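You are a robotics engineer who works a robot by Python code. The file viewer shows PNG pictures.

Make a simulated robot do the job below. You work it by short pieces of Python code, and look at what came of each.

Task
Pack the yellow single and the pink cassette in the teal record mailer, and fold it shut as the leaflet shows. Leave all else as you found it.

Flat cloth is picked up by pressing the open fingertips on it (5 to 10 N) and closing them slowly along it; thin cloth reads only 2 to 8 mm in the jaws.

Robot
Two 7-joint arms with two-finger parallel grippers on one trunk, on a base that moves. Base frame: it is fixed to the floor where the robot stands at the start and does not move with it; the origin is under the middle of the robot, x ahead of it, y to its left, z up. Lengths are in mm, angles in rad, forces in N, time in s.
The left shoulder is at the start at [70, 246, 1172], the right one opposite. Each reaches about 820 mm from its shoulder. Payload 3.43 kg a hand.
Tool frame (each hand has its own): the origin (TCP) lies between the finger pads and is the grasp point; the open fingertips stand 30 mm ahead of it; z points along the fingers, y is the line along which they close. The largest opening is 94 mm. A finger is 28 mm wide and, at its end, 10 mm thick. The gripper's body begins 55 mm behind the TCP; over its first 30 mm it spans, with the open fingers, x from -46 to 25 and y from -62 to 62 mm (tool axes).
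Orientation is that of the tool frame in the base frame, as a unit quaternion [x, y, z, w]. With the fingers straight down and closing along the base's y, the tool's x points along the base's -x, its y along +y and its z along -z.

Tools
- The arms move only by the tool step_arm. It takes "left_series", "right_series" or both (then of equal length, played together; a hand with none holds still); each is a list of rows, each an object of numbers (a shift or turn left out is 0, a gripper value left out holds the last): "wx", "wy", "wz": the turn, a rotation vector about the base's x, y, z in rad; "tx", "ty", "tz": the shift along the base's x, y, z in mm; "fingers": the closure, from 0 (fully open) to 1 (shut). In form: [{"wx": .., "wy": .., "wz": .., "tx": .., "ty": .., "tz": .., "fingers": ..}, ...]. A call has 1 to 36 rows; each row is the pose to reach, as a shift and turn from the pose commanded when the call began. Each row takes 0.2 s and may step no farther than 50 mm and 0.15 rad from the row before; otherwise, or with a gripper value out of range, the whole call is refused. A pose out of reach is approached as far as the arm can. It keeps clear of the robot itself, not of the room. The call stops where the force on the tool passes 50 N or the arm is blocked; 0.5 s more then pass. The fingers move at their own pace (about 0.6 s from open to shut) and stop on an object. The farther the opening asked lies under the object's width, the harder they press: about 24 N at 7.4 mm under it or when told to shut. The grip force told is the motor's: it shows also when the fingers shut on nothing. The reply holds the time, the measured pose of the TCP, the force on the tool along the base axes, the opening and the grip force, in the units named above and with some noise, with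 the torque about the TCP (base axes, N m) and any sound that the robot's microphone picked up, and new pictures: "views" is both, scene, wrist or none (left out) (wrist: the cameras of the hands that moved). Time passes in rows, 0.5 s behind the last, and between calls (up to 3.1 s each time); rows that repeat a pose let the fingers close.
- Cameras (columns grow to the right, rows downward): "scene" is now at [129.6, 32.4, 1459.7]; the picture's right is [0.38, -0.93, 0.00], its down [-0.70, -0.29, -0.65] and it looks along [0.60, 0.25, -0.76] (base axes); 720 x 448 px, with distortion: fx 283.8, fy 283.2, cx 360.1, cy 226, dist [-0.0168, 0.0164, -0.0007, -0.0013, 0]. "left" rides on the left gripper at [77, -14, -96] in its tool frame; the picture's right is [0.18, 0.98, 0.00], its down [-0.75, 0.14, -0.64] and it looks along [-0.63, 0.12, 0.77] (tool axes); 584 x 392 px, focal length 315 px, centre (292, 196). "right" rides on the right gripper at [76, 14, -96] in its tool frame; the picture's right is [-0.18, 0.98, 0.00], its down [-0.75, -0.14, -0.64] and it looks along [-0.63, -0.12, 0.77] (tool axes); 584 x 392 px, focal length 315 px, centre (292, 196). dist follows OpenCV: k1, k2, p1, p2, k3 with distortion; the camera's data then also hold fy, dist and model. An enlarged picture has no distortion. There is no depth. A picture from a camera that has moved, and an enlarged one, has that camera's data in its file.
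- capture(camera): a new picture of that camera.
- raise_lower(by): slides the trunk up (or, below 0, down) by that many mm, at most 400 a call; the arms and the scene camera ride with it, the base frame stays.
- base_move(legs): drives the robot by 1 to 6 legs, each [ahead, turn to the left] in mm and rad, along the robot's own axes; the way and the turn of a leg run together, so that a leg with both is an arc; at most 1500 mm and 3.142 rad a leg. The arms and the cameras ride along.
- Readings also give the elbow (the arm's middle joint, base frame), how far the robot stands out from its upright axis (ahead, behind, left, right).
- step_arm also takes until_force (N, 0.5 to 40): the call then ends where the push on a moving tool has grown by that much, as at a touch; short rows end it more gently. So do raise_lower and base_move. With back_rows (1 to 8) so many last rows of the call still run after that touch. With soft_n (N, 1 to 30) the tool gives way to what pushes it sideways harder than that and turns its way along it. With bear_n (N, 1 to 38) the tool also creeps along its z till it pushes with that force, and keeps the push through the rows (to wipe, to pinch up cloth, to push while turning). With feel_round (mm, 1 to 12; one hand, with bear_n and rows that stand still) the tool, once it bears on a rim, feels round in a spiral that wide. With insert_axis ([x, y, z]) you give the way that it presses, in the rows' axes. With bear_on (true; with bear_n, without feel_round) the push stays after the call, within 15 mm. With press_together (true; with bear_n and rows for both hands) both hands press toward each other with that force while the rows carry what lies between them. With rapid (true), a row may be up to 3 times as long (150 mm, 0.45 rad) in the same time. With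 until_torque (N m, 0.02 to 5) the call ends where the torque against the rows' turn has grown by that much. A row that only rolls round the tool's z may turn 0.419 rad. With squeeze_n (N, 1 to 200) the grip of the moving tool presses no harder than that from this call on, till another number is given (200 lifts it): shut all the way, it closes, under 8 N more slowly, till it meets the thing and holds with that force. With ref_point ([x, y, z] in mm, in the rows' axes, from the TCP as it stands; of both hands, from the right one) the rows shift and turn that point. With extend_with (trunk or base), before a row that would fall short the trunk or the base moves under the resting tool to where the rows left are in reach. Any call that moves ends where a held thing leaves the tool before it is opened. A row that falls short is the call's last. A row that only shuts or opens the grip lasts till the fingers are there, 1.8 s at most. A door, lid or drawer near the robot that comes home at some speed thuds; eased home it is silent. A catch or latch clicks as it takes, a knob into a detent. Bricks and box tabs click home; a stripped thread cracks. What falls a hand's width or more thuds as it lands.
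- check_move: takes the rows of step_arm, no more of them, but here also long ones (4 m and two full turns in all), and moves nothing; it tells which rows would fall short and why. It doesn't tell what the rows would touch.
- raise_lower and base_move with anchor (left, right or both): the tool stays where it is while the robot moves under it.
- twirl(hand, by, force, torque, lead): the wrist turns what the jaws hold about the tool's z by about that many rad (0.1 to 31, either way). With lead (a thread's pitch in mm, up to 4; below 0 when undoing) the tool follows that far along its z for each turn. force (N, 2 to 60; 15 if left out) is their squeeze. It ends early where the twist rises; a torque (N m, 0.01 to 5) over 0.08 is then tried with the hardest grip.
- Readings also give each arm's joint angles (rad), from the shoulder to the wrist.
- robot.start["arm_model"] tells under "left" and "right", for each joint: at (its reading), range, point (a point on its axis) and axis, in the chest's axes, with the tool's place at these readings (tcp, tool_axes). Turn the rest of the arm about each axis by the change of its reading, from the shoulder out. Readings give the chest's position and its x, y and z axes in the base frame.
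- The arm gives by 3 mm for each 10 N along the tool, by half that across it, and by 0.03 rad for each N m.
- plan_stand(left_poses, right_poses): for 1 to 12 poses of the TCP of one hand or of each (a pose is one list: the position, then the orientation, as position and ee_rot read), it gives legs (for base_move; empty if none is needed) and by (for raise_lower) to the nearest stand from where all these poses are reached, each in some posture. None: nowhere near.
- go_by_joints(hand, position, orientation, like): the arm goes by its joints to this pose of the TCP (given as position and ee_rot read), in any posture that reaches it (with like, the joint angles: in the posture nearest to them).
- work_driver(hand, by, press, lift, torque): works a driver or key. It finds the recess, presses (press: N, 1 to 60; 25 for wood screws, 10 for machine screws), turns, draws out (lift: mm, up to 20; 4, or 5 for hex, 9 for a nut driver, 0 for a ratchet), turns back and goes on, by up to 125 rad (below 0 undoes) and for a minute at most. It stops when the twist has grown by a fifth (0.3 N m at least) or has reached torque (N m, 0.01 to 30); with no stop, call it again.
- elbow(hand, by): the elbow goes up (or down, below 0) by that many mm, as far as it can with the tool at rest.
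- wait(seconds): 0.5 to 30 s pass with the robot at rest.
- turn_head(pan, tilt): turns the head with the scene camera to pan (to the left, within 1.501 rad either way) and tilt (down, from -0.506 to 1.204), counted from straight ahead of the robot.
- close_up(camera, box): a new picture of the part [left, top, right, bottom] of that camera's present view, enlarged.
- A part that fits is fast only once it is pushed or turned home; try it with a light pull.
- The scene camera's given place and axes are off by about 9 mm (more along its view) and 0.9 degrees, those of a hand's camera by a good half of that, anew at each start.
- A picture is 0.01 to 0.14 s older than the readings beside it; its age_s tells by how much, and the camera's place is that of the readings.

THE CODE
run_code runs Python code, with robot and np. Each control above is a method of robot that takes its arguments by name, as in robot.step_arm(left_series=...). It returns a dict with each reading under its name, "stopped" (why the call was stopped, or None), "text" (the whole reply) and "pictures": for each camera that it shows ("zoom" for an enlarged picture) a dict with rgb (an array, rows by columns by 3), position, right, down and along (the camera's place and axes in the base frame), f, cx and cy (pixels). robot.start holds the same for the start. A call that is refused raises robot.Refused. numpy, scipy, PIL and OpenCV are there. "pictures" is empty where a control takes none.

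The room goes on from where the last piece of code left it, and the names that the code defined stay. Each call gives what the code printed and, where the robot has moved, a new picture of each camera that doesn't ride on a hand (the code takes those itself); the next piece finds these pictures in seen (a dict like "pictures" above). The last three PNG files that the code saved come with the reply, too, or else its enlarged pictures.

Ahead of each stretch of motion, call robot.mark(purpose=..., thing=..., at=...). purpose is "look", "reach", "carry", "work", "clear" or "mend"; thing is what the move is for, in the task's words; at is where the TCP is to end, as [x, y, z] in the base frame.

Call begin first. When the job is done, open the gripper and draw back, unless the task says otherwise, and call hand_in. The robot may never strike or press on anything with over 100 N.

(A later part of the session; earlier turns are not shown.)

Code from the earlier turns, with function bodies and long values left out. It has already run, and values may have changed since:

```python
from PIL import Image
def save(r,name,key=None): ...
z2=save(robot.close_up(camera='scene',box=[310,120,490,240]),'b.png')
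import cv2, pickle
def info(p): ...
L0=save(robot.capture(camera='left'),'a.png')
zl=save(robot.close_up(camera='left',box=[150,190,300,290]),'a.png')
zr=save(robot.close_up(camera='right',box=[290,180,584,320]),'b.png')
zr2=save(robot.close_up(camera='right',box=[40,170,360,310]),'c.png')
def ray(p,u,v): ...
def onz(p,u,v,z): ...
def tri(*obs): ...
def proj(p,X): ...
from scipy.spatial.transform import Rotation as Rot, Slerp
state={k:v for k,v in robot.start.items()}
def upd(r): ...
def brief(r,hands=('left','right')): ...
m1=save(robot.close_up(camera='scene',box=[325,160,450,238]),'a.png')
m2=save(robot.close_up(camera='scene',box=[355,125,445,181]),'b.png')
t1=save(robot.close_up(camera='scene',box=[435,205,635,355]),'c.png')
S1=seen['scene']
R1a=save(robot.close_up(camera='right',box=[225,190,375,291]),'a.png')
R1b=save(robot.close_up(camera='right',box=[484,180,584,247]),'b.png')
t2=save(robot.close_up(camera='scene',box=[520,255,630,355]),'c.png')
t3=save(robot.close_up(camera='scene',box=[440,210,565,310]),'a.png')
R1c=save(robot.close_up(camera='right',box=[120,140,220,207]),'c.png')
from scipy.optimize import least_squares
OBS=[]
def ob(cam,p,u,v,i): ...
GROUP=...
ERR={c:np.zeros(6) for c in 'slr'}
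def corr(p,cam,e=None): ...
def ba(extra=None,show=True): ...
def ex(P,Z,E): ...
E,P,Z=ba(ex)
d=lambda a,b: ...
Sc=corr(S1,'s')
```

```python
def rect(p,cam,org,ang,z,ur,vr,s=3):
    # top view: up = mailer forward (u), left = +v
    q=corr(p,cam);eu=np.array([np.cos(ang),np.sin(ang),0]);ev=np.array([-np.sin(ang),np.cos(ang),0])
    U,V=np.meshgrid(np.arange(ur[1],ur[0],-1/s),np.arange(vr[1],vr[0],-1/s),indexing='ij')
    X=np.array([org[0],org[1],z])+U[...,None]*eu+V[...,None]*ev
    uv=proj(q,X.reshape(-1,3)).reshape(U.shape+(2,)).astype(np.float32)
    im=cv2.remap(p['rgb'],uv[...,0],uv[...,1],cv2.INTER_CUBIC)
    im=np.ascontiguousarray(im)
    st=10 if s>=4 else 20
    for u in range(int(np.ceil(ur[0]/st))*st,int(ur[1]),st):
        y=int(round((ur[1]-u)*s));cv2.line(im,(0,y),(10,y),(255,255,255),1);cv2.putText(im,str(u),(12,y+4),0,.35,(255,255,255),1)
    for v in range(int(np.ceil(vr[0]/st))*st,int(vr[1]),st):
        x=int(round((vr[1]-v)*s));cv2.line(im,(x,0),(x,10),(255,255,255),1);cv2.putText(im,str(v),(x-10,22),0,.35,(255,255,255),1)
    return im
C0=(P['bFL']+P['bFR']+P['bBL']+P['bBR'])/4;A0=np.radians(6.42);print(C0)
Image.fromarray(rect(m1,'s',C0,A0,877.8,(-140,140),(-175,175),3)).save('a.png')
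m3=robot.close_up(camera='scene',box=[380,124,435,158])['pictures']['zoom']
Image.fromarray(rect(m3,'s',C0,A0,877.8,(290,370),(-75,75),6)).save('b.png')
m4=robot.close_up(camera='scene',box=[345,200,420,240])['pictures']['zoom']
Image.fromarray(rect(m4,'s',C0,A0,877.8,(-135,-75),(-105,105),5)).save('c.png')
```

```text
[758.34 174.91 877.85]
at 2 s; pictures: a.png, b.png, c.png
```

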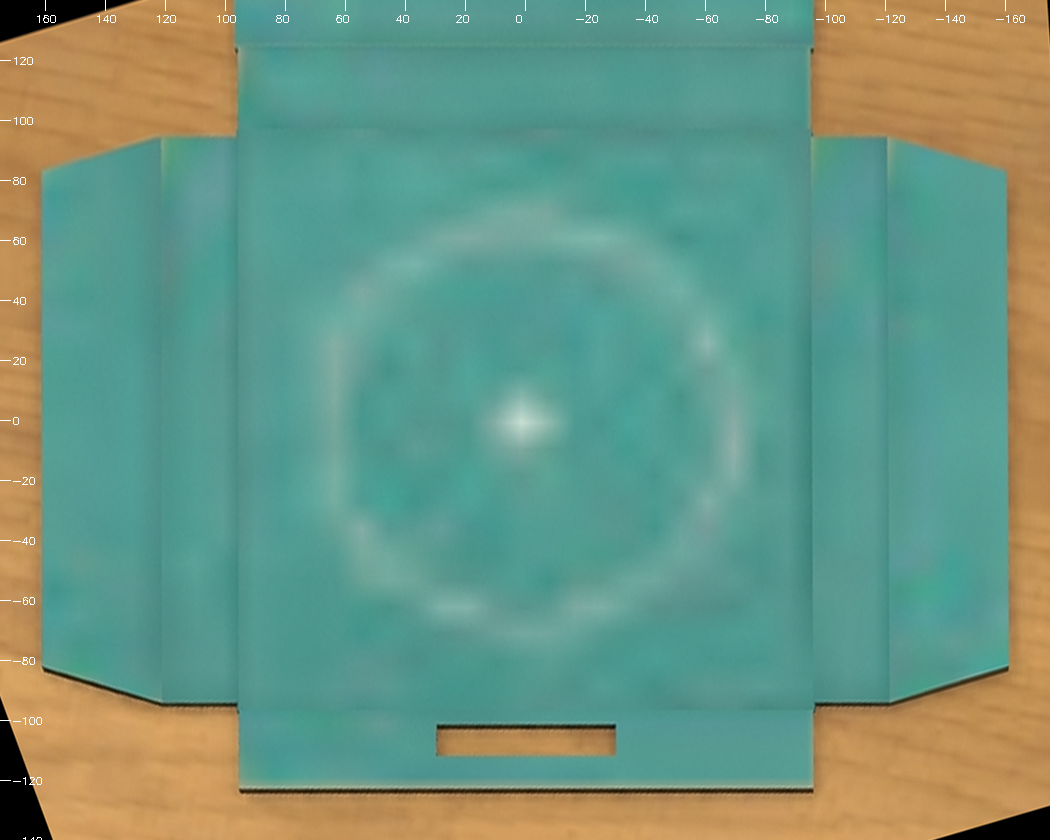

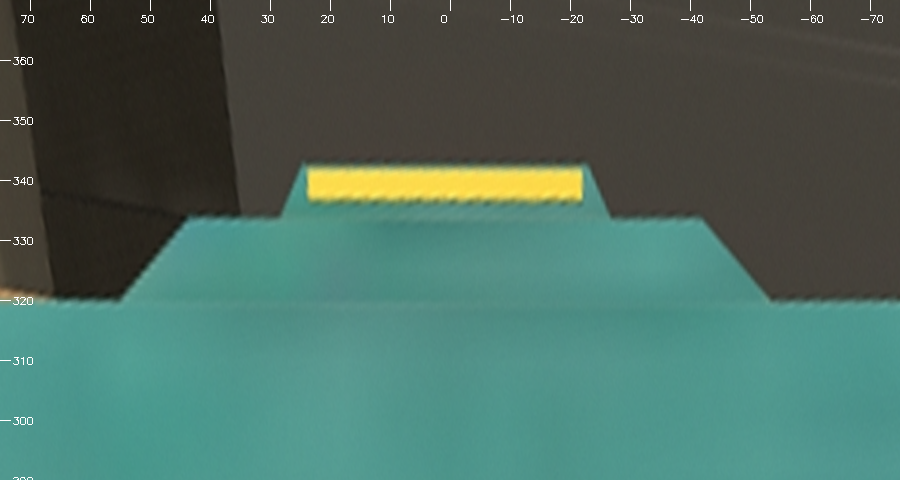

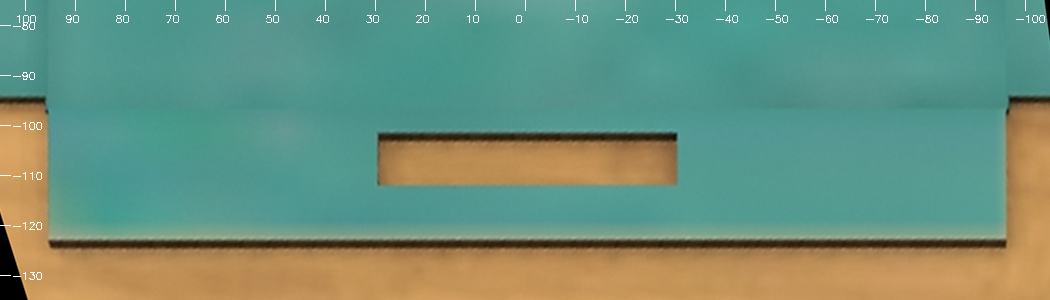

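```python
AM=robot.start['arm_model']
def fk(h,q,chest=None,pts=False):
    m=AM[h];R=np.eye(3);t=np.zeros(3);J=[];A=[]
    for i in range(7):
        a=np.array(m['axis'][i]);a=a/np.linalg.norm(a);p=np.array(m['point'][i])
        J.append(R@p+t);A.append(R@a)
        Ri=Rot.from_rotvec(a*(q[i]-m['at'][i])).as_matrix()
        t=R@(p-Ri@p)+t;R=R@Ri
    X=R@np.array(m['tcp'])+t;T=R@np.array(m['tool_axes']).T
    cp,ca=chest if chest is not None else (np.array(state['chest position']),np.array(state['chest axes']).T)
    X=ca@X+cp;T=ca@T
    if pts: return X,T,np.array(J)@ca.T+cp,np.array(A)@ca.T
    return X,T
for h in('left','right'):
    X,T=fk(h,state[h+'_joint angles']);print(X,state[h+'_position'],Rot.from_matrix(T).as_quat())
def ik(h,X,R,q0,chest=None,w=0.0):
    lo,hi=np.array(AM[h]['range']).T;q=np.clip(np.array(q0,float),lo+.02,hi-.02);mid=(lo+hi)/2
    for it in range(60):
        x,T,J,A=fk(h,q,chest,True)
        e=np.r_[(X-x)/300,Rot.from_matrix(R@T.T).as_rotvec()]
        if np.linalg.norm(e)<1e-4: break
        Jm=np.r_[np.cross(A,x-J).T/300,A.T]
        dq=Jm.T@np.linalg.solve(Jm@Jm.T+1e-3*np.eye(6),e)
        n=np.abs(dq).max()
        if n>.4:dq*=.4/n
        q=np.clip(q+dq,lo+.02,hi-.02)
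    return q,np.linalg.norm(e),J[3]
def iks(h,X,R,chest=None,n=40,seed=0):
    rg=np.random.default_rng(seed);lo,hi=np.array(AM[h]['range']).T;out=[]
    for k in range(n):
        q,e,el=ik(h,np.array(X,float),R,rg.uniform(lo,hi),chest)
        if e<2e-3: out.append((min((q-lo).min(),(hi-q).min()),q,el))
    out.sort(key=lambda o:-o[0]);return out
# gripper body from the hand camera
Lc=L0;T0=np.diag([-1.,1,-1]);p0=np.array([399.9,293.4,1062.2])
def tool_pt(p,u,v,ax,val):
    o,d=ray(p,u,v);o=T0@(o-p0);d=T0@d;return o+d*(val-o[ax])/d[ax]
for uv in[(93,240),(487,287)]: print('rail corner z=-55',tool_pt(Lc,*uv,2,-55))
for uv in[(167,109),(191,110),(394,148),(412,152),(445,192),(138,140),(513,276),(50,220)]: print(uv,'x=14',tool_pt(Lc,*uv,0,14))
for uv in[(192,150),(374,188)]: print(uv,'x=-14',tool_pt(Lc,*uv,0,-14))
```

```text
[ 401.06  294.45 1061.95] [400.2, 293.8, 1061.9] [ 0.  1. -0. -0.]
[ 326.03 -292.4  1081.89] [326.0, -292.5, 1082.1] [0. 1. 0. 0.]
rail corner z=-55 [ 22.95 -44.09 -55.  ]
rail corner z=-55 [ 22.81  41.48 -55.  ]
(167, 109) x=14 [ 14.   -52.85  20.75]
(191, 110) x=14 [ 14.   -44.16  23.33]
(394, 148) x=14 [14.   42.23 20.25]
(412, 152) x=14 [14.   50.24 19.39]
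(445, 192) x=14 [14.  55.1 -6.8]
(138, 140) x=14 [ 14.   -54.92  -4.18]
(513, 276) x=14 [ 14.    61.38 -43.08]
(50, 220) x=14 [ 14.   -60.79 -43.52]
(192, 150) x=-14 [-14.   -47.31  36.43]
(374, 188) x=-14 [-14.    45.03  27.83]
at 2 s; pictures: none, as the robot has not moved
```

```python
def Rz(a): return Rot.from_euler('z',a,degrees=True).as_matrix()
def unit(a): a=np.array(a,float);return a/np.linalg.norm(a)
def ori(head,tilt,roll=0):
    # fingers lean from straight down by `tilt` deg so that they point toward heading `head`; roll=0: camera behind/below, closing line level
    R=Rz(head)@Rot.from_euler('y',-tilt,degrees=True).as_matrix()@np.diag([-1.,1,-1])
    return R@Rz(roll)
print(ori(0,45)[:,2],ori(0,45)[:,0],ori(78,68,90))
M=np.array([525,162,878.]);AM0=-4
def mp(u,v,z=0): return M+Rz(AM0)@np.array([u,v,z])
K={'left':{'press':([735,172,908],ori(6,15)),'dragend':(mp(-10,0,30),ori(-4,15)),
 'hold':(mp(20,30,33),ori(-94,25,90)),'hold2':(mp(20,30,33),ori(-94,25,-90)),
 'wallL0':(mp(-70,175,10),ori(-94,45,180)),'wallL0b':(mp(-70,175,10),ori(-94,45,0)),'wallL1':(mp(-70,90,50),ori(-94,45,180)),
 'lid':(mp(200,110,30),ori(-4,25,90)),'lidb':(mp(200,110,30),ori(-4,25,-90)),'front':(mp(-135,0,10),ori(-4,45,180)),'frontb':(mp(-135,0,10),ori(-4,45,0))},
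 'right':{'single':([625,-265,940],ori(78,68,90)),'singleb':([625,-265,940],ori(78,68,-90)),'place':(mp(0,-110,50),ori(86,68,90)),'placeb':(mp(0,-110,50),ori(86,68,-90)),
 'cas':([610,-330,915],ori(-12,0)),'casp':(mp(0,0,35),ori(-4,0)),'wallR0':(mp(-70,-175,10),ori(86,45,180)),'wallR0b':(mp(-70,-175,10),ori(86,45,0)),'wallR1':(mp(-70,-90,50),ori(86,45,180)),
 'hold':(mp(20,-30,33),ori(86,25,90)),'holdb':(mp(20,-30,33),ori(86,25,-90)),'front':(mp(-135,0,10),ori(-4,45,180)),'frontb':(mp(-135,0,10),ori(-4,45,0))}}
for st in [(90,8,10,1172),(90,8,10,1100)]:
    ch=(np.array([st[0],st[1],st[3]],float),Rz(st[2]));print(st)
    for h in K:
        for k,(X,R) in K[h].items():
            o=iks(h,X,R,ch,n=24)
            print(' ',h,k,len(o),*( (round(o[0][0],2),o[0][1],o[0][2].round()) if o else ()))
```

```text
[ 0.71  0.   -0.71] [-0.71  0.   -0.71] [[-0.98  0.08  0.19]
 [ 0.21  0.37  0.91]
 [-0.    0.93 -0.37]]
(90, 8, 10, 1172)
  left press 8 0.51 [ 1.19  0.11  2.05  0.94 -1.75 -1.75  1.18] [ 385.  316. 1075.]
  left dragend 13 0.44 [ 1.41  0.7   1.49  2.07  0.65  1.63 -2.45] [ 320.  466. 1132.]
  left hold 11 0.76 [1.59 0.78 1.3  1.76 1.57 1.23 0.25] [ 306.  483. 1168.]
  left hold2 11 0.43 [ 2.31  0.03  0.21  1.76  0.63 -0.77 -0.27] [ 346.  306. 1345.]
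  left wallL0 8 0.75 [ 1.05  1.29  1.75  1.76 -0.54 -1.42  1.94] [ 164.  546. 1123.]
  left wallL0b 11 0.75 [ 2.11  1.05  0.43  1.76 -0.09 -1.12 -1.66] [ 217.  530. 1228.]
  left wallL1 8 0.53 [ 2.4   0.29 -0.04  1.98  0.96 -1.04  0.84] [ 308.  382. 1356.]
  left lid 9 0.86 [1.62 0.46 1.21 1.23 1.19 1.05 1.91] [ 366.  412. 1175.]
  left lidb 12 0.9 [ 1.43  0.49  1.52  1.23  0.92  1.23 -1.32] [ 359.  418. 1133.]
  left front 0
  left frontb 0
  right single 11 0.88 [ 1.59  1.52  1.09  1.64  0.11 -1.13  0.  ] [ 293. -498. 1159.]
  right singleb 7 0.49 [ 2.1   0.34 -0.55  1.64 -2.37  1.92 -1.8 ] [ 462. -289. 1285.]
  right place 13 0.41 [ 2.19  0.19  0.22  2.1   2.03 -1.03 -1.24] [ 455. -227. 1315.]
  right placeb 12 0.41 [ 0.59  0.96  2.1   2.1  -1.33 -0.55 -2.2 ] [ 354. -422. 1025.]
  right cas 13 0.68 [ 1.63  1.42  1.32  1.84 -1.12 -1.66  1.3 ] [ 321. -488. 1169.]
  right casp 9 0.5 [ 1.42  0.1   1.55  1.45 -1.14 -1.83  2.18] [ 484. -171. 1126.]
  right wallR0 10 0.12 [ 1.89  1.    0.68  2.39 -2.1  -0.29 -2.78] [ 410. -424. 1203.]
  right wallR0b 15 0.13 [ 2.19  0.63  0.35  2.39  2.4  -0.22  2.35] [ 438. -346. 1289.]
  right wallR1 10 0.21 [ 0.48  0.71  2.23  2.31  0.59  1.32 -0.5 ] [ 355. -369.  973.]
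  right hold 11 0.74 [ 1.28  0.47  1.64  1.77  0.94  1.32 -1.97] [ 476. -279. 1095.]
  right holdb 9 0.74 [1.71 0.4  1.17 1.77 1.39 0.9  1.35] [ 489. -261. 1199.]
  right front 7 0.23 [ 0.27 -0.17  1.79  1.81 -1.67  2.59  0.27] [ 268. -133.  903.]
  right frontb 7 0.21 [ 1.23 -0.2   1.29  1.81 -0.48  2.61 -1.99] [ 443.  -94. 1071.]
(90, 8, 10, 1100)
  left press 6 0.47 [ 1.28  0.12  2.09  0.99 -1.62 -1.93  1.27] [ 393.  320. 1032.]
  left dragend 10 0.41 [ 1.54  0.72  1.57  2.1   0.76  1.76 -2.53] [ 321.  469. 1093.]
  left hold 13 0.72 [1.83 0.78 1.21 1.79 1.72 1.29 0.23] [ 300.  483. 1149.]
  left hold2 12 0.68 [ 2.29  0.49  0.61  1.79 -0.21 -0.95  0.48] [ 306.  420. 1255.]
  left wallL0 8 0.67 [ 1.43  1.36  1.51  1.84 -0.41 -1.5   2.05] [ 156.  551. 1086.]
  left wallL0b 11 0.67 [ 1.99  1.3   0.87  1.84 -0.31 -1.39 -1.23] [ 165.  549. 1123.]
  left wallL1 9 0.47 [ 1.11  1.27  1.96  2.04  1.73  1.47 -1.62] [ 173.  545. 1061.]
  left lid 10 0.91 [1.65 0.51 1.39 1.28 1.09 1.27 1.81] [ 359.  423. 1116.]
  left lidb 10 0.9 [ 1.47  0.52  1.66  1.28  0.84  1.44 -1.43] [ 357.  424. 1077.]
  left front 0
  left frontb 0
  right single 12 0.78 [ 1.4   1.61  1.49  1.73 -0.01 -1.19  0.27] [ 270. -505. 1094.]
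  right singleb 10 0.43 [ 2.25  0.21 -0.68  1.73 -2.44  2.07 -1.8 ] [ 444. -259. 1257.]
  right place 10 0.3 [ 1.98  0.93  0.81  2.21 -2.54  0.17  2.34] [ 419. -407. 1156.]
  right placeb 13 0.3 [ 2.17  0.78  0.59  2.21 -2.01  0.34 -1.31] [ 425. -378. 1202.]
  right cas 11 0.65 [ 2.28  1.41  0.81  1.86 -0.92 -1.8   1.35] [ 315. -489. 1130.]
  right casp 10 0.5 [ 1.49  0.1   1.67  1.48  0.8   2.03 -2.2 ] [ 487. -171. 1078.]
  right wallR0 0
  right wallR0b 0
  right wallR1 12 0.14 [ 0.64  0.68  2.3   2.37  0.65  1.51 -0.46] [ 387. -356.  920.]
  right hold 9 0.7 [ 1.63  0.47  1.46  1.81  1.27  1.22 -1.9 ] [ 487. -280. 1114.]
  right holdb 9 0.7 [1.7  0.47 1.39 1.81 1.34 1.15 1.26] [ 486. -278. 1131.]
  right front 4 0.08 [ 1.9  -0.32  1.25  1.89 -1.21 -2.07  0.03] [ 432.  -61. 1176.]
  right frontb 5 0.17 [ 1.56 -0.23  1.36  1.89 -0.07  2.53 -1.82] [ 456.  -81. 1090.]
at 2 s; pictures: none, as the robot has not moved
```

```python
K['left']['press']=([700,168,908],ori(6,25));K['left']['dragend']=(mp(-58,0,30),ori(-4,25))
K['left']['lid']=(mp(190,110,30),ori(-4,35,90));K['left']['lidb']=(mp(190,110,30),ori(-4,35,-90))
for st in [(0,0,0,1172),(0,0,12,1172)]:
    ch=(np.array([st[0],st[1],st[3]],float),Rz(st[2]));print(st)
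    for h in K:
        for k,(X,R) in K[h].items():
            o=iks(h,X,R,ch,n=24)
            print(' ',h,k,len(o),*( (round(o[0][0],2),o[0][1],o[0][2].round()) if o else ()))
```

```text
(0, 0, 0, 1172)
  left press 9 0.61 [ 1.87  0.21  0.65  1.09 -0.99 -0.83  1.1 ] [ 351.  290. 1233.]
  left dragend 10 0.31 [ 0.99  0.97  1.89  2.2   0.3   1.7  -2.54] [ 231.  469. 1076.]
  left hold 13 0.98 [1.66 0.85 1.2  1.53 1.72 1.24 0.09] [ 283.  445. 1181.]
  left hold2 8 0.89 [ 2.08  0.57  0.53  1.53 -0.2  -0.93  0.34] [ 302.  390. 1272.]
  left wallL0 9 0.81 [ 2.15  0.41 -0.3   1.54  1.13 -1.4   0.88] [ 305.  370. 1291.]
  left wallL0b 10 0.97 [ 1.73  1.27  0.95  1.54 -0.25 -1.34 -1.44] [ 179.  516. 1172.]
  left wallL1 10 0.67 [ 1.02  1.29  1.89  1.78  1.78  1.37 -1.79] [ 166.  517. 1125.]
  left lid 11 0.94 [1.7  0.58 0.99 1.16 1.31 0.73 2.06] [ 326.  384. 1190.]
  left lidb 14 1.04 [ 1.55  0.64  1.27  1.16  1.09  0.87 -1.16] [ 319.  397. 1158.]
  left front 0
  left frontb 0
  right single 12 0.97 [ 1.39  0.87  1.36  1.01  0.2  -1.34  0.14] [ 274. -449. 1128.]
  right singleb 12 0.58 [ 1.81  0.18 -0.36  1.01 -2.26  1.88 -1.38] [ 351. -309. 1211.]
  right place 12 0.86 [ 1.09  0.59  1.7   1.57 -0.75 -0.64  0.54] [ 299. -383. 1056.]
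  right placeb 11 0.46 [ 1.76  0.38  0.8   1.57  0.88 -0.58  2.54] [ 345. -335. 1205.]
  right cas 5 1.09 [ 1.83  0.69  0.9   1.19 -0.77 -1.42  0.97] [ 304. -413. 1216.]
  right casp 0
  right wallR0 12 0.55 [ 1.83  0.59  0.83  1.92  2.31  0.29 -1.04] [ 319. -390. 1218.]
  right wallR0b 10 0.59 [1.6  0.72 1.1  1.92 1.79 0.48 2.38] [ 305. -417. 1165.]
  right wallR1 11 0.69 [ 1.77  0.42  1.05  1.83  1.89  0.4  -0.54] [ 342. -342. 1211.]
  right hold 8 0.45 [ 1.4   0.04  1.54  1.12  1.29  1.26 -2.4 ] [ 356. -229. 1123.]
  right holdb 7 0.44 [1.29 0.04 1.71 1.12 1.06 1.38 0.7 ] [ 350. -228. 1095.]
  right front 4 0.17 [ 0.8  -0.23  1.63  1.54 -0.84  2.3   0.72] [ 268. -152.  981.]
  right frontb 6 0.18 [ 0.89 -0.22  1.57  1.54 -0.72  2.29 -2.34] [ 284. -153.  999.]
(0, 0, 12, 1172)
  left press 6 0.3 [ 1.28 -0.1   2.02  0.54 -1.95 -1.38  0.91] [ 300.  258. 1102.]
  left dragend 10 0.52 [ 2.    0.45  0.86  1.99  0.97  0.95 -1.99] [ 244.  412. 1266.]
  left hold 10 0.88 [ 1.54  0.48  1.35  1.24  1.66  1.37 -0.04] [ 259.  416. 1158.]
  left hold2 7 0.75 [ 1.25  0.47  1.81  1.24 -0.98 -1.65  0.91] [ 249.  413. 1094.]
  left wallL0 7 0.96 [ 1.96  0.56  0.33  1.31  0.51 -1.3   1.28] [ 224.  448. 1242.]
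  left wallL0b 9 1.2 [ 1.65  0.87  1.    1.31 -0.11 -1.38 -1.47] [ 177.  499. 1172.]
  left wallL1 8 0.86 [ 1.24  0.92  1.71  1.56  1.73  1.45 -1.82] [ 158.  503. 1111.]
  left lid 8 0.59 [1.32 0.18 1.74 0.71 0.87 1.02 1.6 ] [ 288.  338. 1106.]
  left lidb 11 0.59 [ 1.45  0.19  1.42  0.71  1.19  0.9  -1.46] [ 293.  340. 1131.]
  left front 7 0.14 [ 0.04  0.56  2.41  2.37 -0.5   1.61  0.19] [ 21. 396. 917.]
  left frontb 8 0.14 [ 2.38 -0.23  0.4   2.37  0.01  0.96 -0.41] [ 242.  225. 1355.]
  right single 13 1.23 [ 1.5   1.27  1.18  1.27  0.26 -1.25  0.03] [ 285. -465. 1152.]
  right singleb 9 0.57 [ 1.93  0.36 -0.52  1.27 -2.29  1.97 -1.59] [ 396. -285. 1241.]
  right place 10 0.71 [ 0.97  0.92  1.8   1.8  -0.82 -0.53  0.56] [ 327. -400. 1066.]
  right placeb 12 0.42 [ 0.98  0.92  1.79  1.8  -0.81 -0.52 -2.58] [ 328. -401. 1067.]
  right cas 9 1.05 [ 1.61  1.19  1.33  1.46 -1.04 -1.64  1.17] [ 304. -452. 1171.]
  right casp 8 0.43 [ 1.45  0.03  1.54  1.08  0.92  1.79 -2.36] [ 397. -147. 1135.]
  right wallR0 11 0.39 [ 2.01  0.85  0.59  2.12  2.2   0.16 -0.88] [ 353. -387. 1237.]
  right wallR0b 10 0.39 [ 2.24  0.42  0.25  2.12 -1.83  0.38  0.18] [ 365. -289. 1316.]
  right wallR1 11 0.47 [ 2.06  0.56  0.71  2.04  2.04  0.12 -0.41] [ 379. -313. 1271.]
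  right hold 13 0.81 [ 1.4   0.41  1.55  1.44  1.21  1.22 -2.2 ] [ 405. -255. 1124.]
  right holdb 9 0.8 [1.24 0.4  1.76 1.44 1.   1.38 0.88] [ 397. -254. 1088.]
  right front 7 0.36 [ 0.93 -0.02  1.6   1.71 -0.82  2.5   0.79] [ 340. -144. 1001.]
  right frontb 10 0.37 [ 0.96 -0.02  1.58  1.71 -0.77  2.49 -2.32] [ 344. -143. 1007.]
at 2 s; pictures: none, as the robot has not moved
```

```python
from scipy.interpolate import PchipInterpolator
def pose(h): return np.array(state[h+'_position'],float),Rot.from_quat(state[h+'_ee_rot']).as_matrix()
def ang(Ra,Rb): return np.linalg.norm(Rot.from_matrix(Ra@Rb.T).as_rotvec())
def curve(start,wps,v=40,w=0.12,ease=True,n=None,f0=None):
    """smooth path through waypoints (pos,R[,fingers]); returns list of (pos,R,fingers)"""
    Ps=[np.array(start[0],float)]+[np.array(x[0],float) for x in wps];Rs=[start[1]]+[x[1] for x in wps]
    Fs=[f0]+[x[2] if len(x)>2 else None for x in wps]
    dt=[max(np.linalg.norm(Ps[i+1]-Ps[i])/v,ang(Rs[i+1],Rs[i])/w,1e-3) for i in range(len(wps))]
    T=np.r_[0,np.cumsum(dt)];sp=PchipInterpolator(T,np.array(Ps)) if len(wps)>1 else (lambda t:Ps[0]+(Ps[1]-Ps[0])*t/T[-1])
    sl=Slerp(T,Rot.from_matrix(np.array(Rs)))
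    if n is None: n=int(np.ceil(T[-1]))+(2 if ease else 0)
    if ease and n>3:
        wt=np.ones(n);wt[0]=wt[-1]=.35;wt[1]=wt[-2]=min(wt[1],.75)
    else: wt=np.ones(n)
    ts=np.minimum(np.cumsum(wt)/wt.sum()*T[-1],T[-1]);out=[]
    kn=[(t,f) for t,f in zip(T,Fs) if f is not None]
    for t in ts:
        f=float(np.interp(t,*zip(*kn))) if kn and t>=kn[0][0]-1e-9 else None
        out.append((np.array(sp(t)),sl(t).as_matrix(),f))
    return out
def rows_of(h,ps,base=None):
    p0,R0=base if base is not None else pose(h);rows=[]
    for x in ps:
        d=np.array(x[0])-p0;w=Rot.from_matrix(x[1]@R0.T).as_rotvec()
        r=dict(tx=float(d[0]),ty=float(d[1]),tz=float(d[2]),wx=float(w[0]),wy=float(w[1]),wz=float(w[2]))
        if len(x)>2 and x[2] is not None: r['fingers']=float(np.clip(x[2],0,1))
        rows.append(r)
    return rows
def args(left,right):
    a={}
    if left is not None and right is not None:
        n=max(len(left),len(right));left=left+[left[-1]]*(n-len(left));right=right+[right[-1]]*(n-len(right))
    if left is not None:a['left_series']=rows_of('left',left)
    if right is not None:a['right_series']=rows_of('right',right)
    return a
def chk(left=None,right=None):
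    t=robot.check_move(**args(left,right))['text'];print('CHECK:',t);return 'fall short' not in t or 'no row' in t.lower()
def extra(r):
    for l in r['text'].split('\n'):
        if not l.startswith(('clock','left_','right_','trunk travel','robot x','stands out','chest','head pan','at ')): print('  >>',l)
def run(left=None,right=None,**kw):
    r=upd(robot.step_arm(**args(left,right),**kw));brief(r,[h for h,x in(('left',left),('right',right)) if x is not None]);extra(r);return r
robot.mark(purpose='reach',thing='teal record mailer',at=[375,375,1062])
r=upd(robot.base_move(legs=[[45,0.21]]));print(r['text'])
robot.mark(purpose='look',thing='teal record mailer',at=state['left_position'])
r=upd(robot.turn_head(pan=-0.12,tilt=0.92));print(r['head pan, tilt'])
```

```text
clock: 4.1
left_position: [372.6, 376.7, 1062.7]
left_ee_rot: [-0.109, 0.994, 0.0, 0.0]
left_wrist_force: [-0.5, -0.5, 0.7]
left_torque: [0.0, 0.01, 0.04]
left_width: 93.9
left_grasp_force: 0.1
left_joint angles: [2.957, -0.281, -0.265, 2.18, 0.691, -1.044, -0.208]
left_elbow: [153.9, 207.6, 1443.7]
right_position: [426.3, -214.5, 1082.1]
right_ee_rot: [-0.107, 0.994, 0.001, 0.001]
right_wrist_force: [-1.0, 1.0, -0.9]
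right_torque: [0.02, 0.0, 0.01]
right_width: 94.1
right_grasp_force: 0.1
right_joint angles: [2.759, 1.517, 0.75, 2.419, 1.1, 2.213, -3.014]
right_elbow: [261.0, -497.4, 1196.4]
trunk travel left (down, up): [-751.0, 89.0]
robot x, y, heading: [38.6, 4.1, 0.213]
stands out: [453.0, 272.0, 355.0, 603.0]
chest position: [43.6, 5.3, 1170.5]
chest axes: [[0.9769, 0.2138, 0.0004], [-0.2138, 0.9769, 0.0005], [-0.0003, -0.0006, 1.0]]
head pan, tilt: [0.387, 0.862]
[-0.119, 0.922]
at 5 s; pictures: scene
```

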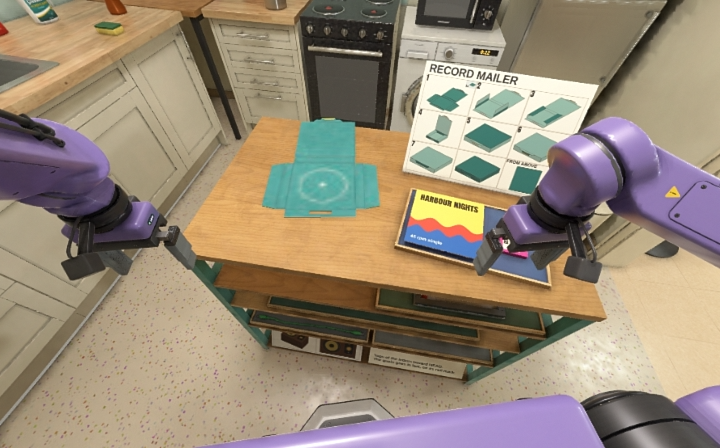

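```python
def zoom(cam,box,name=None):
    p=robot.close_up(camera=cam,box=[int(b) for b in box])['pictures']['zoom']
    if name: Image.fromarray(p['rgb']).save(name)
    return p
n1=zoom('scene',[240,112,410,222],'a.png');n2=zoom('scene',[390,180,560,290],'b.png')
R2=save(robot.capture(camera='right'),'c.png')
for p in(n1,n2):
    print({i:proj(corr(p,'s'),P[i])[0].round().tolist() for i in P if 0<proj(corr(p,'s'),P[i])[0][0]<720 and 0<proj(corr(p,'s'),P[i])[0][1]<450})
```

```text
{'bBL': [230.0, 210.0], 'bBR': [481.0, 211.0], 'bFL': [194.0, 398.0], 'bFR': [485.0, 397.0], 'fLB': [142.0, 220.0], 'fLF': [100.0, 384.0], 'fRB': [566.0, 221.0], 'fRF': [580.0, 384.0], 'lBL': [261.0, 42.0], 'lBR': [479.0, 43.0], 'mFL': [189.0, 431.0], 'mFR': [484.0, 430.0], 'slotLf': [292.0, 418.0]}
{'cFL': [459.0, 285.0], 'cFR': [573.0, 314.0], 'sBL': [120.0, 37.0], 'sBR': [394.0, 100.0], 'sFL': [66.0, 247.0], 'sFR': [382.0, 327.0], 'tFL': [28.0, 266.0], 'tFR': [672.0, 433.0]}
at 5 s; pictures: a.png, b.png, c.png
```

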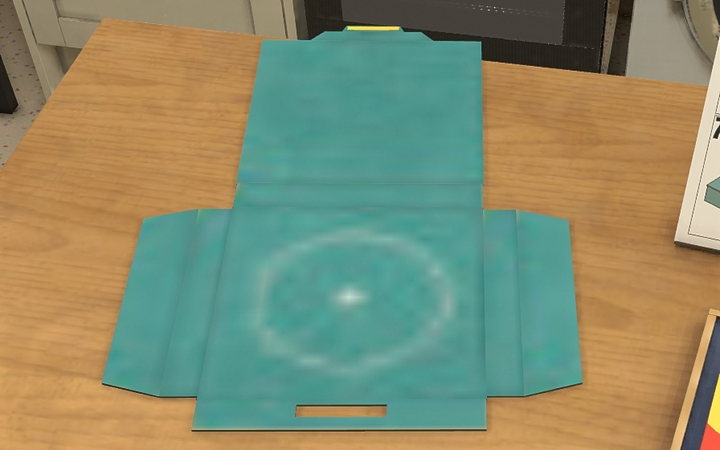

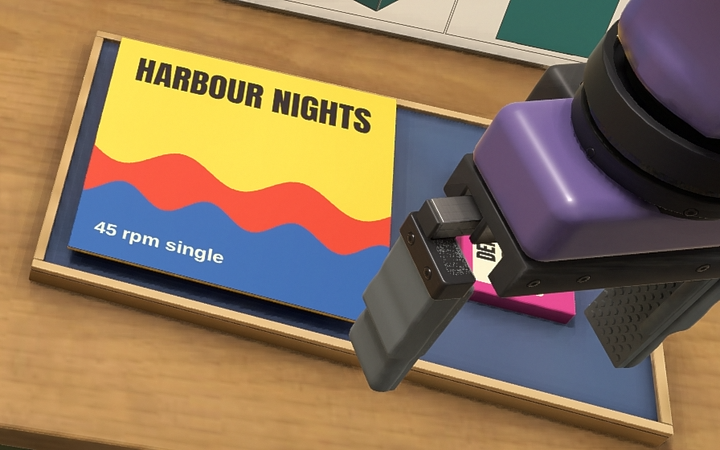

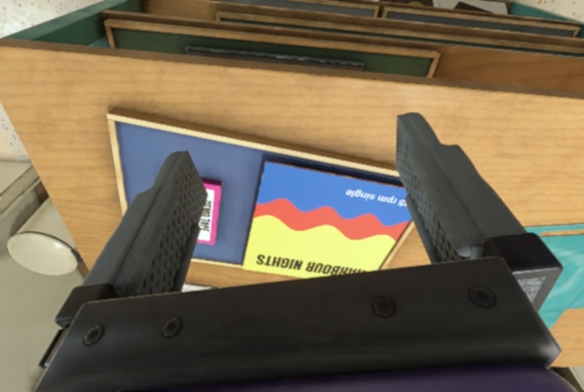

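```python
R2a=zoom('right',[95,100,215,181],'a.png');R2b=zoom('right',[180,150,300,290],'b.png')
for p in(R2a,R2b):
    print(p['rgb'].shape,{i:proj(corr(p,'r'),P[i])[0].round().tolist() for i in P if 0<proj(corr(p,'r'),P[i])[0][0]<584 and 0<proj(corr(p,'r'),P[i])[0][1]<592})
```

```text
(392, 584, 3) {'cFR': [315.0, 367.0], 'tFR': [49.0, 68.0]}
(392, 584, 3) {'cFL': [233.0, 101.0], 'cFR': [68.0, 72.0], 'sBR': [297.0, 330.0], 'sFR': [360.0, 33.0]}
at 5 s; pictures: a.png, b.png
```

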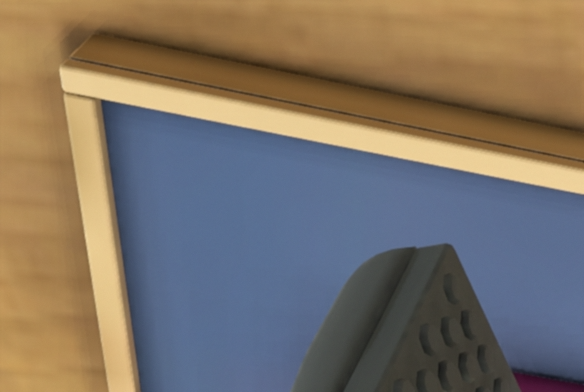

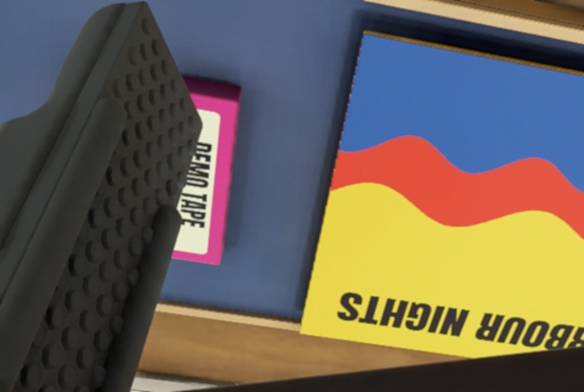

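```python
for i,uv in dict(bBL=(232,209),bBR=(483,210),bFL=(197,396),bFR=(487,396),fLB=(143,219),fLF=(102,383),fRB=(569,220),fRF=(582,383),lBL=(262,41),lBR=(481,42),mFL=(192,429),mFR=(486,429),slotLf=(295,417)).items(): ob('s',n1,*uv,i)
for i,uv in dict(cFR=(575,314),sBL=(122,37),sBR=(396,99),sFL=(68,247),tFL=(31,265),tFR=(673,433)).items(): ob('s',n2,*uv,i)
ob('r',R2a,60,66,'tFR');ob('r',R2b,364,34,'sFR');ob('r',R2b,300,334,'sBR');ob('r',R2b,239,101,'cFL');ob('r',R2b,220,264,'cBL')
ob('s',t2,331,52,'cBL');ob('s',t2,462,106,'cBR');GROUP['cBL']=GROUP['cBR']='c'
# tray base outer corner (table level) and floor corner
ob('r',R1a,55,33,'tbFR');ob('r',R2a,96,32,'tbFR');ob('r',R1b,236,120,'tbFL');ob('s',t3,107,260,'tbFL');ob('r',zr,93,105,'tbFL');ob('s',n2,29,279,'tbFL');GROUP['tbFR']=GROUP['tbFL']='T'
def ex2(P,Z,E): return ex(P,Z,E)+[(Z['m']-Z['T']-1.8)/.7]
E,P,Z=ba(ex2);ERR.update(E)
print(d('sFL','sFR'),d('sFL','sBL'),d('cFL','cFR'),d('cFL','cBL'),d('mFL','mFR'))
```

```text
cost 16.847194319307377 res [-0.3 -0.4 -0.1  0.1 -0.4 -0.5 -0.1 -0.5 -0.  -0.2  0.2 -0.3 -0.2 -0.1  0.3  0.2 -0.6 -0.2 -0.1  0.1  0.   0.2  0.3  0.1  0.5  0.4 -0.2 -0.5 -0.3
 -0.2  0.2  0.6  0.7 -0.6  0.8  0.6  0.6 -0.5 -0.1 -0.4  0.4  0.  -0.   0.1 -0.2  0.   0.3  0.6  0.4 -0.2 -0.3  0.   0.7 -0.3 -0.4  0.4 -0.   0.5
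 -0.1 -0.1  0.8 -0.1  0.1 -0.1  0.5 -0.2 -0.1 -0.2  0.  -0.2  0.  -0.2  0.1 -0.1  0.  -0.1  0.2 -0.1  0.1 -0.7 -0.1  0.1  0.   0.1 -0.3  0.2  0.
  0.2  0.3  0.2  0.1  0.2 -0.1  0.3 -0.   0.1  0.3  0.1 -0.1  0.2 -0.2  0.3  0.1  0.2 -0.3  0.   0.1  0.2  0.1  0.3 -0.2 -0.1  0.2 -0.2  0.2  0.3
  0.5  0.5 -0.6  0.3 -0.5 -0.5  0.  -0.6 -0.8  0.  -0.7 -0.6 -0.8 -0.9  0.  -0.   1.1  0.2 -0.8 -0.1 -0.1  1.  -0.3  0.6  0.2 -0.5  0.   0.4]
{'s': [2.0896, 1.6714, -13.975, 0.0051, 0.0144, -0.0124], 'l': [1.3114, -1.0303, -0.4858, 0.0019, 0.0021, -0.0005], 'r': [0.3809, -2.4055, -1.0677, 0.0077, -0.0012, 0.0027]}
{'T': np.float64(873.6512145849719), 'c': np.float64(895.5389188657368), 'm': np.float64(875.6846730139815), 's': np.float64(900.1256538283577), 't': np.float64(889.4056730184576)}
sd z [2.82 3.06 2.89 3.08 2.68]
bBL [840.72 284.15 875.68]
bBR [862.71  92.37 875.68]
bFL [651.7  262.21 875.83]
bFR [674.    69.27 875.68]
cBL [ 662.81 -309.39  895.62]
cBR [ 651.61 -372.18  895.54]
cFL [ 565.75 -289.19  895.49]
cFR [ 553.05 -352.49  895.51]
fLB [821.2  347.41 875.71]
fLF [656.03 327.71 875.75]
fRB [858.64  25.67 875.68]
fRF [693.3    6.35 875.59]
lBL [1065.78  311.16  875.69]
lBR [1088.54  118.94  875.68]
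mFL [623.55 258.01 875.74]
mFR [645.32  66.78 875.67]
sBL [745.08 -94.17 900.13]
sBR [ 708.93 -273.98  900.18]
sFL [565.4 -57.9 900.1]
sFR [ 528.92 -237.47  900.09]
slotLf [641.71 193.83 875.63]
tFL [556.42 -37.21 889.41]
tFR [ 484.32 -390.68  889.41]
tbFL [556.58 -37.64 873.66]
tbFR [ 483.88 -390.36  873.53]
183.2 183.3 64.6 99.1 192.5
at 5 s; pictures: none, as the robot has not moved
```

```python
C0=(P['bFL']+P['bFR']+P['bBL']+P['bBR'])/4
A0=np.degrees(np.arctan2(*( (P['lBL']+P['lBR']-P['mFL']-P['mFR'])[[1,0]] )));print(C0,A0)
def tipmin(X,R,w=94):
    pts=np.array([[x,y,30] for x in(-14,14) for y in(-w/2-10,w/2+10,-w/2,w/2)]);return (X+pts@R.T)[:,2].min()
def jpath(h,q1,n=10):
    q0=np.array(state[h+'_joint angles'])
    for s in np.linspace(0,1,n+1):
        X,T,J,A=fk(h,q0+(q1-q0)*s,None,True);print(round(s,1),X.round(),T[:,2],'el',J[3].round(),'wr',J[5].round())
Rp=ori(A0,28);cp=C0+Rz(A0)@[-50,0,0];Xp=cp-Rp@[14,0,30]+[0,0,25]
print(Xp)
for o in iks('left',Xp,Rp,n=30): print(round(o[0],2),o[1],o[2].round())
q1,e,el=ik('left',Xp,Rp,[1.6,0.25,1.3,0.9,-1.4,-1.0,1.1]);print(q1,e,el);jpath('left',q1)
```

```text
[757.28 177.   875.72] 6.782443999593239
[705.92 170.89 933.78]
0.57 [ 1.46  0.17  1.53  1.04 -1.63 -1.34  1.26] [ 337.  342. 1138.]
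0.52 [ 1.19  0.12  2.01  1.04 -1.95 -1.58  1.2 ] [ 327.  327. 1075.]
0.49 [ 1.73  0.09  1.05  1.04  1.28  1.05 -2.48] [ 342.  325. 1202.]
0.42 [ 1.53  0.16  1.41  1.04  0.89  1.27 -2.58] [ 339.  341. 1155.]
0.4 [ 1.5   0.17  1.46  1.04  0.83  1.3  -2.61] [ 338.  342. 1147.]
0.35 [ 1.9  -0.05  0.7   1.04 -0.96 -0.83  1.11] [ 341.  289. 1241.]
0.35 [ 1.9  -0.05  0.69  1.04 -0.95 -0.83  1.11] [ 340.  288. 1242.]
0.35 [ 1.43  0.17  1.58  1.04  0.7   1.37 -2.66] [ 336.  342. 1131.]
0.32 [ 1.93 -0.08  0.63  1.04 -0.87 -0.79  1.07] [ 340.  280. 1248.]
0.22 [ 1.98 -0.18  0.46  1.04 -0.64 -0.69  0.95] [ 337.  256. 1259.]
0.02 [ 1.1   0.06  2.19  1.04  0.06  1.65 -2.98] [ 321.  312. 1054.]
0.02 [ 2.05 -0.38  0.13  1.04  2.79  0.59 -2.83] [ 329.  206. 1267.]
0.02 [ 1.1   0.06  2.19  1.04  0.06  1.65 -2.98] [ 321.  312. 1054.]
[ 1.64  0.13  1.22  1.04 -1.42 -1.16  1.25] 3.6020413554869593e-05 [ 341.18  334.58 1180.12]
0.0 [ 372.  378. 1062.] [ 0.  0. -1.] el [ 153.  207. 1441.] wr [ 372.  378. 1252.]
0.1 [ 394.  356. 1032.] [-0.14  0.08 -0.99] el [ 187.  222. 1429.] wr [ 420.  341. 1219.]
0.2 [ 420.  328. 1003.] [-0.2   0.16 -0.97] el [ 218.  237. 1413.] wr [ 458.  299. 1186.]
0.3 [449. 294. 976.] [-0.19  0.22 -0.96] el [ 247.  251. 1393.] wr [ 486.  253. 1158.]
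0.4 [481. 254. 953.] [-0.14  0.24 -0.96] el [ 272.  264. 1369.] wr [ 507.  208. 1136.]
0.5 [515. 212. 938.] [-0.05  0.23 -0.97] el [ 294.  277. 1342.] wr [ 524.  169. 1123.]
0.6 [551. 172. 930.] [ 0.06  0.18 -0.98] el [ 312.  290. 1313.] wr [ 540.  139. 1117.]
0.7 [589. 143. 930.] [ 0.17  0.11 -0.98] el [ 326.  301. 1281.] wr [ 556.  121. 1116.]
0.8 [630. 130. 934.] [ 0.28  0.06 -0.96] el [ 335.  313. 1248.] wr [ 576.  119. 1116.]
0.9 [670. 138. 938.] [ 0.39  0.03 -0.92] el [ 341.  324. 1214.] wr [ 597.  132. 1113.]
1.0 [706. 171. 934.] [ 0.47  0.06 -0.88] el [ 341.  335. 1180.] wr [ 617.  160. 1102.]
at 5 s; pictures: none, as the robot has not moved
```

```python
def goj(h,X,R,like):
    r=upd(robot.go_by_joints(hand=h,position=[float(x) for x in X],orientation=[float(x) for x in Rot.from_matrix(R).as_quat()],like=[float(x) for x in like]));brief(r,[h]);extra(r);return r
Xa=Xp+[-5,0,20]
q1,e,el=ik('left',Xa,Rp,[1.55,0.2,1.35,1.0,-1.5,-1.2,1.25]);print(q1,e)
robot.mark(purpose='reach',thing='teal record mailer',at=(Xp-[0,0,25]).round().tolist())
goj('left',Xa,Rp,q1)
L1=save(robot.capture(camera='left'),'a.png')
```

```text
[ 1.61  0.18  1.35  1.1  -1.48 -1.27  1.29] 1.9095909749364885e-06
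t 8.4 stopped None
left [700.3, 171.1, 953.7] [-0.059, 0.969, 0.016, 0.241] F [-0.1, -0.9, -0.2] T [0.0, 0.0, -0.01] w 93.9 g 0.1 
   q [1.658, 0.166, 1.244, 1.096, -1.422, -1.199, 1.283] elb [338.5, 339.8, 1191.5]
at 8 s; pictures: scene, a.png
```

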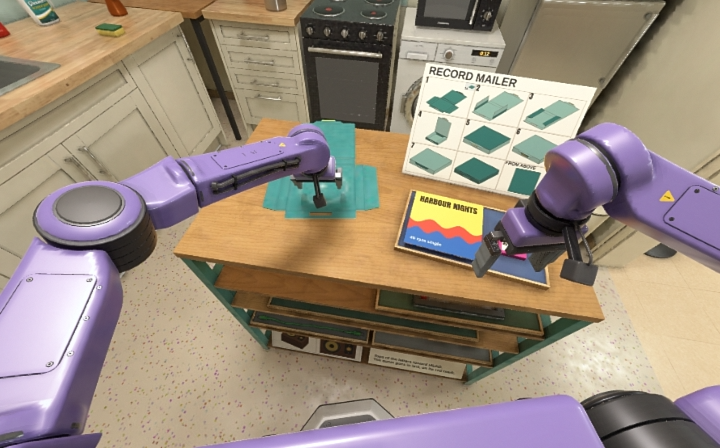

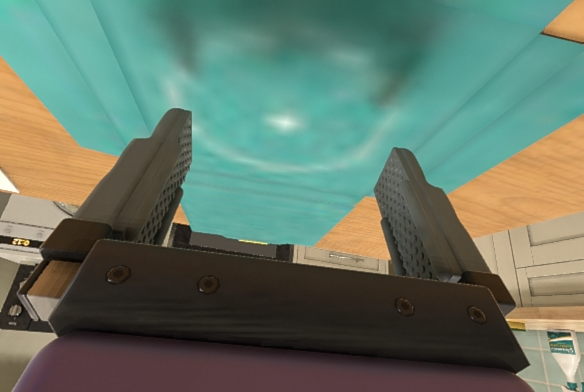

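```python
r=run(left=curve(pose('left'),[(Xp-[0,0,12],Rp),(Xp-[0,0,32],Rp)],v=5,ease=False),until_force=7)
X,R=pose('left');print('tip z',tipmin(X,R))
```

```text
t 11.2 stopped stopped in row 11 (left hand): the force on the tool changed by as much as was asked; the commanded pose now lies on the row's line, as far along as the tool got
left [706.7, 170.8, 914.4] [-0.054, 0.969, 0.012, 0.242] F [1.1, -0.2, 2.7] T [0.05, -0.04, -0.04] w 93.8 g 0.1 
   q [1.6, 0.124, 1.196, 1.021, -1.454, -1.101, 1.239] elb [343.9, 331.0, 1174.9]
  >> left joints allow a turn about the tool's z of: [4.189, -1.745]
  >> stopped in row 11 (left hand): the force on the tool changed by as much as was asked; the commanded pose now lies on the row's line, as far along as the tool got
tip z 881.176117970987
at 11 s; pictures: scene
```

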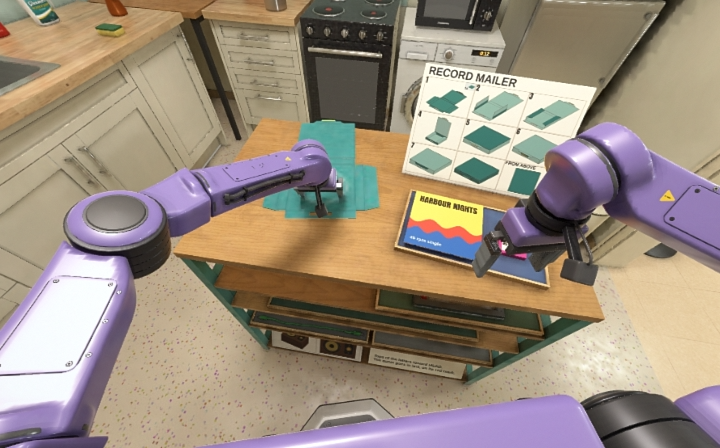

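```python
def ex3(P,Z,E): return ex2(P,Z,E)+[(Z['m']-881.0)/.8]
E,P,Z=ba(ex3);ERR.update(E)
print(d('sFL','sFR'),d('sFL','sBL'),d('cFL','cFR'),d('cFL','cBL'),d('mFL','mFR'))
e1=zoom('scene',[165,215,325,315],'a.png');e2=zoom('scene',[470,250,630,350],'b.png')
Lz=zoom('left',[150,80,450,281],'c.png')
```

```text
cost 18.42299269689368 res [-0.3 -0.4 -0.1  0.1 -0.4 -0.5 -0.1 -0.5  0.1 -0.1  0.3 -0.2 -0.2 -0.1  0.3  0.2 -0.6 -0.3 -0.1  0.1 -0.   0.2  0.2  0.1  0.4  0.4 -0.3 -0.6 -0.5
 -0.1  0.2  0.6  0.6 -0.6  0.8  0.6  0.5 -0.6 -0.1 -0.5  0.4 -0.  -0.1  0.1 -0.2  0.   0.3  0.5  0.3 -0.3 -0.4 -0.   0.7 -0.3 -0.4  0.4  0.   0.5
 -0.1 -0.1  0.8 -0.1  0.1 -0.1  0.5 -0.2 -0.1 -0.1 -0.  -0.2  0.  -0.2  0.1 -0.1 -0.  -0.1  0.1 -0.2  0.1 -0.7 -0.1  0.1  0.   0.1 -0.3  0.3  0.
  0.2  0.3  0.2  0.2  0.2 -0.   0.3 -0.   0.1  0.3  0.1 -0.1  0.2 -0.2  0.2  0.1  0.3 -0.5  0.   0.1  0.3  0.1  0.3 -0.1 -0.1  0.2 -0.3  0.1  0.3
  0.6  0.6 -0.5  0.4 -0.4 -0.4  0.1 -0.6 -0.8  0.1 -0.7 -0.6 -0.7 -0.9  0.   0.   1.3  0.4 -1.  -0.2  0.3  1.1 -0.3  0.5 -0.1 -0.4  0.2  0.4]
{'s': [1.6685, 0.8386, -16.5657, 0.0063, 0.015, -0.0131], 'l': [0.696, 0.1721, -1.8961, -0.0003, 0.0009, -0.0009], 'r': [0.2756, -1.0149, -4.2495, 0.0061, -0.0008, 0.0027]}
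{'T': np.float64(878.3323218850027), 'c': np.float64(899.420857898698), 'm': np.float64(880.6200763054795), 's': np.float64(904.1085591410355), 't': np.float64(893.2456102994742)}
sd z [0.98 2.14 0.77 2.1  1.58]
bBL [838.62 283.4  880.62]
bBR [860.78  92.15 880.62]
bFL [649.86 261.38 880.76]
bFR [672.3   69.05 880.62]
cBL [ 662.22 -309.31  899.5 ]
cBR [ 651.06 -372.06  899.42]
cFL [ 565.11 -289.07  899.37]
cFR [ 552.52 -352.29  899.39]
fLB [819.07 346.48 880.64]
fLF [654.09 326.43 880.7 ]
fRB [856.77  25.64 880.61]
fRF [691.59   6.35 880.53]
lBL [1063.55  310.51  880.63]
lBR [1086.55  118.78  880.62]
mFL [621.83 257.2  880.66]
mFR [643.65  66.59 880.61]
sBL [744.38 -94.08 904.11]
sBR [ 708.3  -273.88  904.16]
sFL [564.68 -57.79 904.09]
sFR [ 528.16 -237.38  904.07]
slotLf [639.98 193.43 880.54]
tFL [555.82 -37.1  893.26]
tFR [ 483.78 -390.46  893.23]
tbFL [555.44 -37.75 878.24]
tbFR [ 482.85 -389.75  878.18]
183.3 183.3 64.5 99.2 191.9
at 11 s; pictures: a.png, b.png, c.png
```

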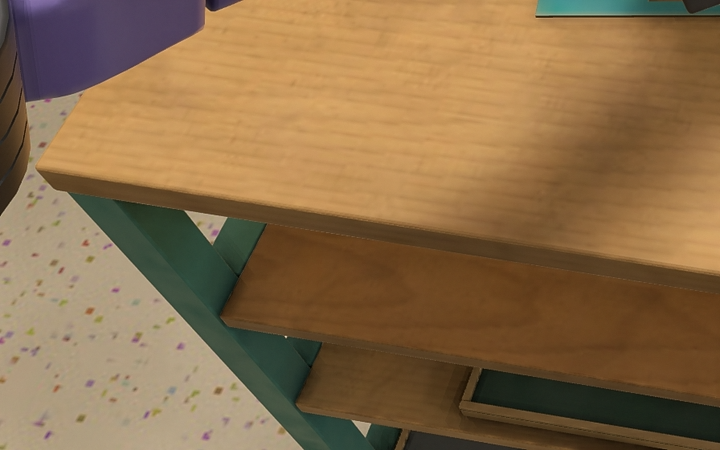

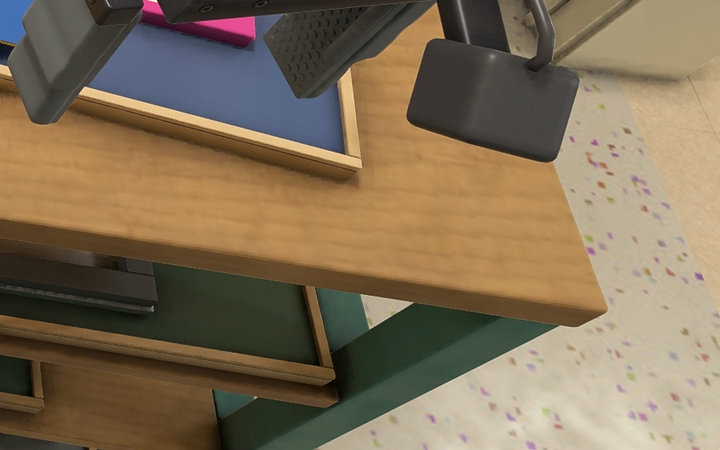

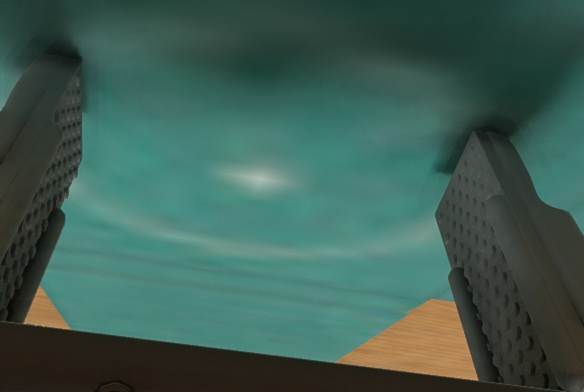

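```python
ep=np.array([onz(corr(p,'s'),u,v,878.5) for p,u,v in[(e1,37,169),(e1,720,273),(e2,0,219),(e2,607,312)]]);print(ep)
ka,kb=np.polyfit(ep[:,1],ep[:,0],1);TA=-np.degrees(np.arctan(ka));print(ka,kb,TA)
C0=(P['bFL']+P['bFR']+P['bBL']+P['bBR'])/4
A0=np.degrees(np.arctan2(*( (P['lBL']+P['lBR']-P['mFL']-P['mFR'])[[1,0]] )));print(C0,A0)
Mt=np.array([ka*165+kb,165,881])+Rz(TA)@[48.5,0,0];print(Mt)
X,R=pose('left');ct=X+R@[14,0,30];print('contact in mailer',Rz(-A0)@(ct-C0))
```

```text
[[ 488.33  497.03  878.5 ]
 [ 466.16  119.02  878.5 ]
 [ 443.88 -209.78  878.5 ]
 [ 426.94 -495.49  878.5 ]]
0.06242085342028999 457.7202436780396 -3.5718172327685265
[755.39 176.5  880.66] 6.80108227099991
[516.43 161.98 881.  ]
contact in mailer [-47.28  -0.     0.69]
at 11 s; pictures: none, as the robot has not moved
```

```python
X,R=pose('left');ct=X+R@[14,0,30];ce=Mt+Rz(TA)@[-47.3,0,0];ce[2]=ct[2]
n=16;ss=np.r_[0,(1-np.cos(np.linspace(0,np.pi,n+1)[1:]))/2];ps=[]
Roff=Rot.from_matrix(R@ori(A0,28).T)
for s in ss:
    Rs=ori(A0+(TA-A0)*s,28+(1-28)*s);Rs=Roff.as_matrix()@Rs
    ps.append((ct+(ce-ct)*s-Rs@[14,0,30]-[0,0,.7],Rs,None))
if chk(left=ps):
    robot.mark(purpose='carry',thing='teal record mailer',at=ps[-1][0].round().tolist())
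    r=run(left=ps,bear_n=7)
```

```text
CHECK: every row is in reach
t 15.0 stopped None
left [487.9, 163.4, 911.4] [0.035, 0.999, 0.0, 0.012] F [3.3, -0.8, 6.5] T [0.05, 0.03, -0.03] w 93.9 g 0.1 
   q [1.855, 0.424, 1.047, 1.782, -1.035, -1.316, 1.34] elb [300.5, 410.1, 1237.1]
  >> left joints allow a turn about the tool's z of: [4.538, -2.618]
at 15 s; pictures: scene
```

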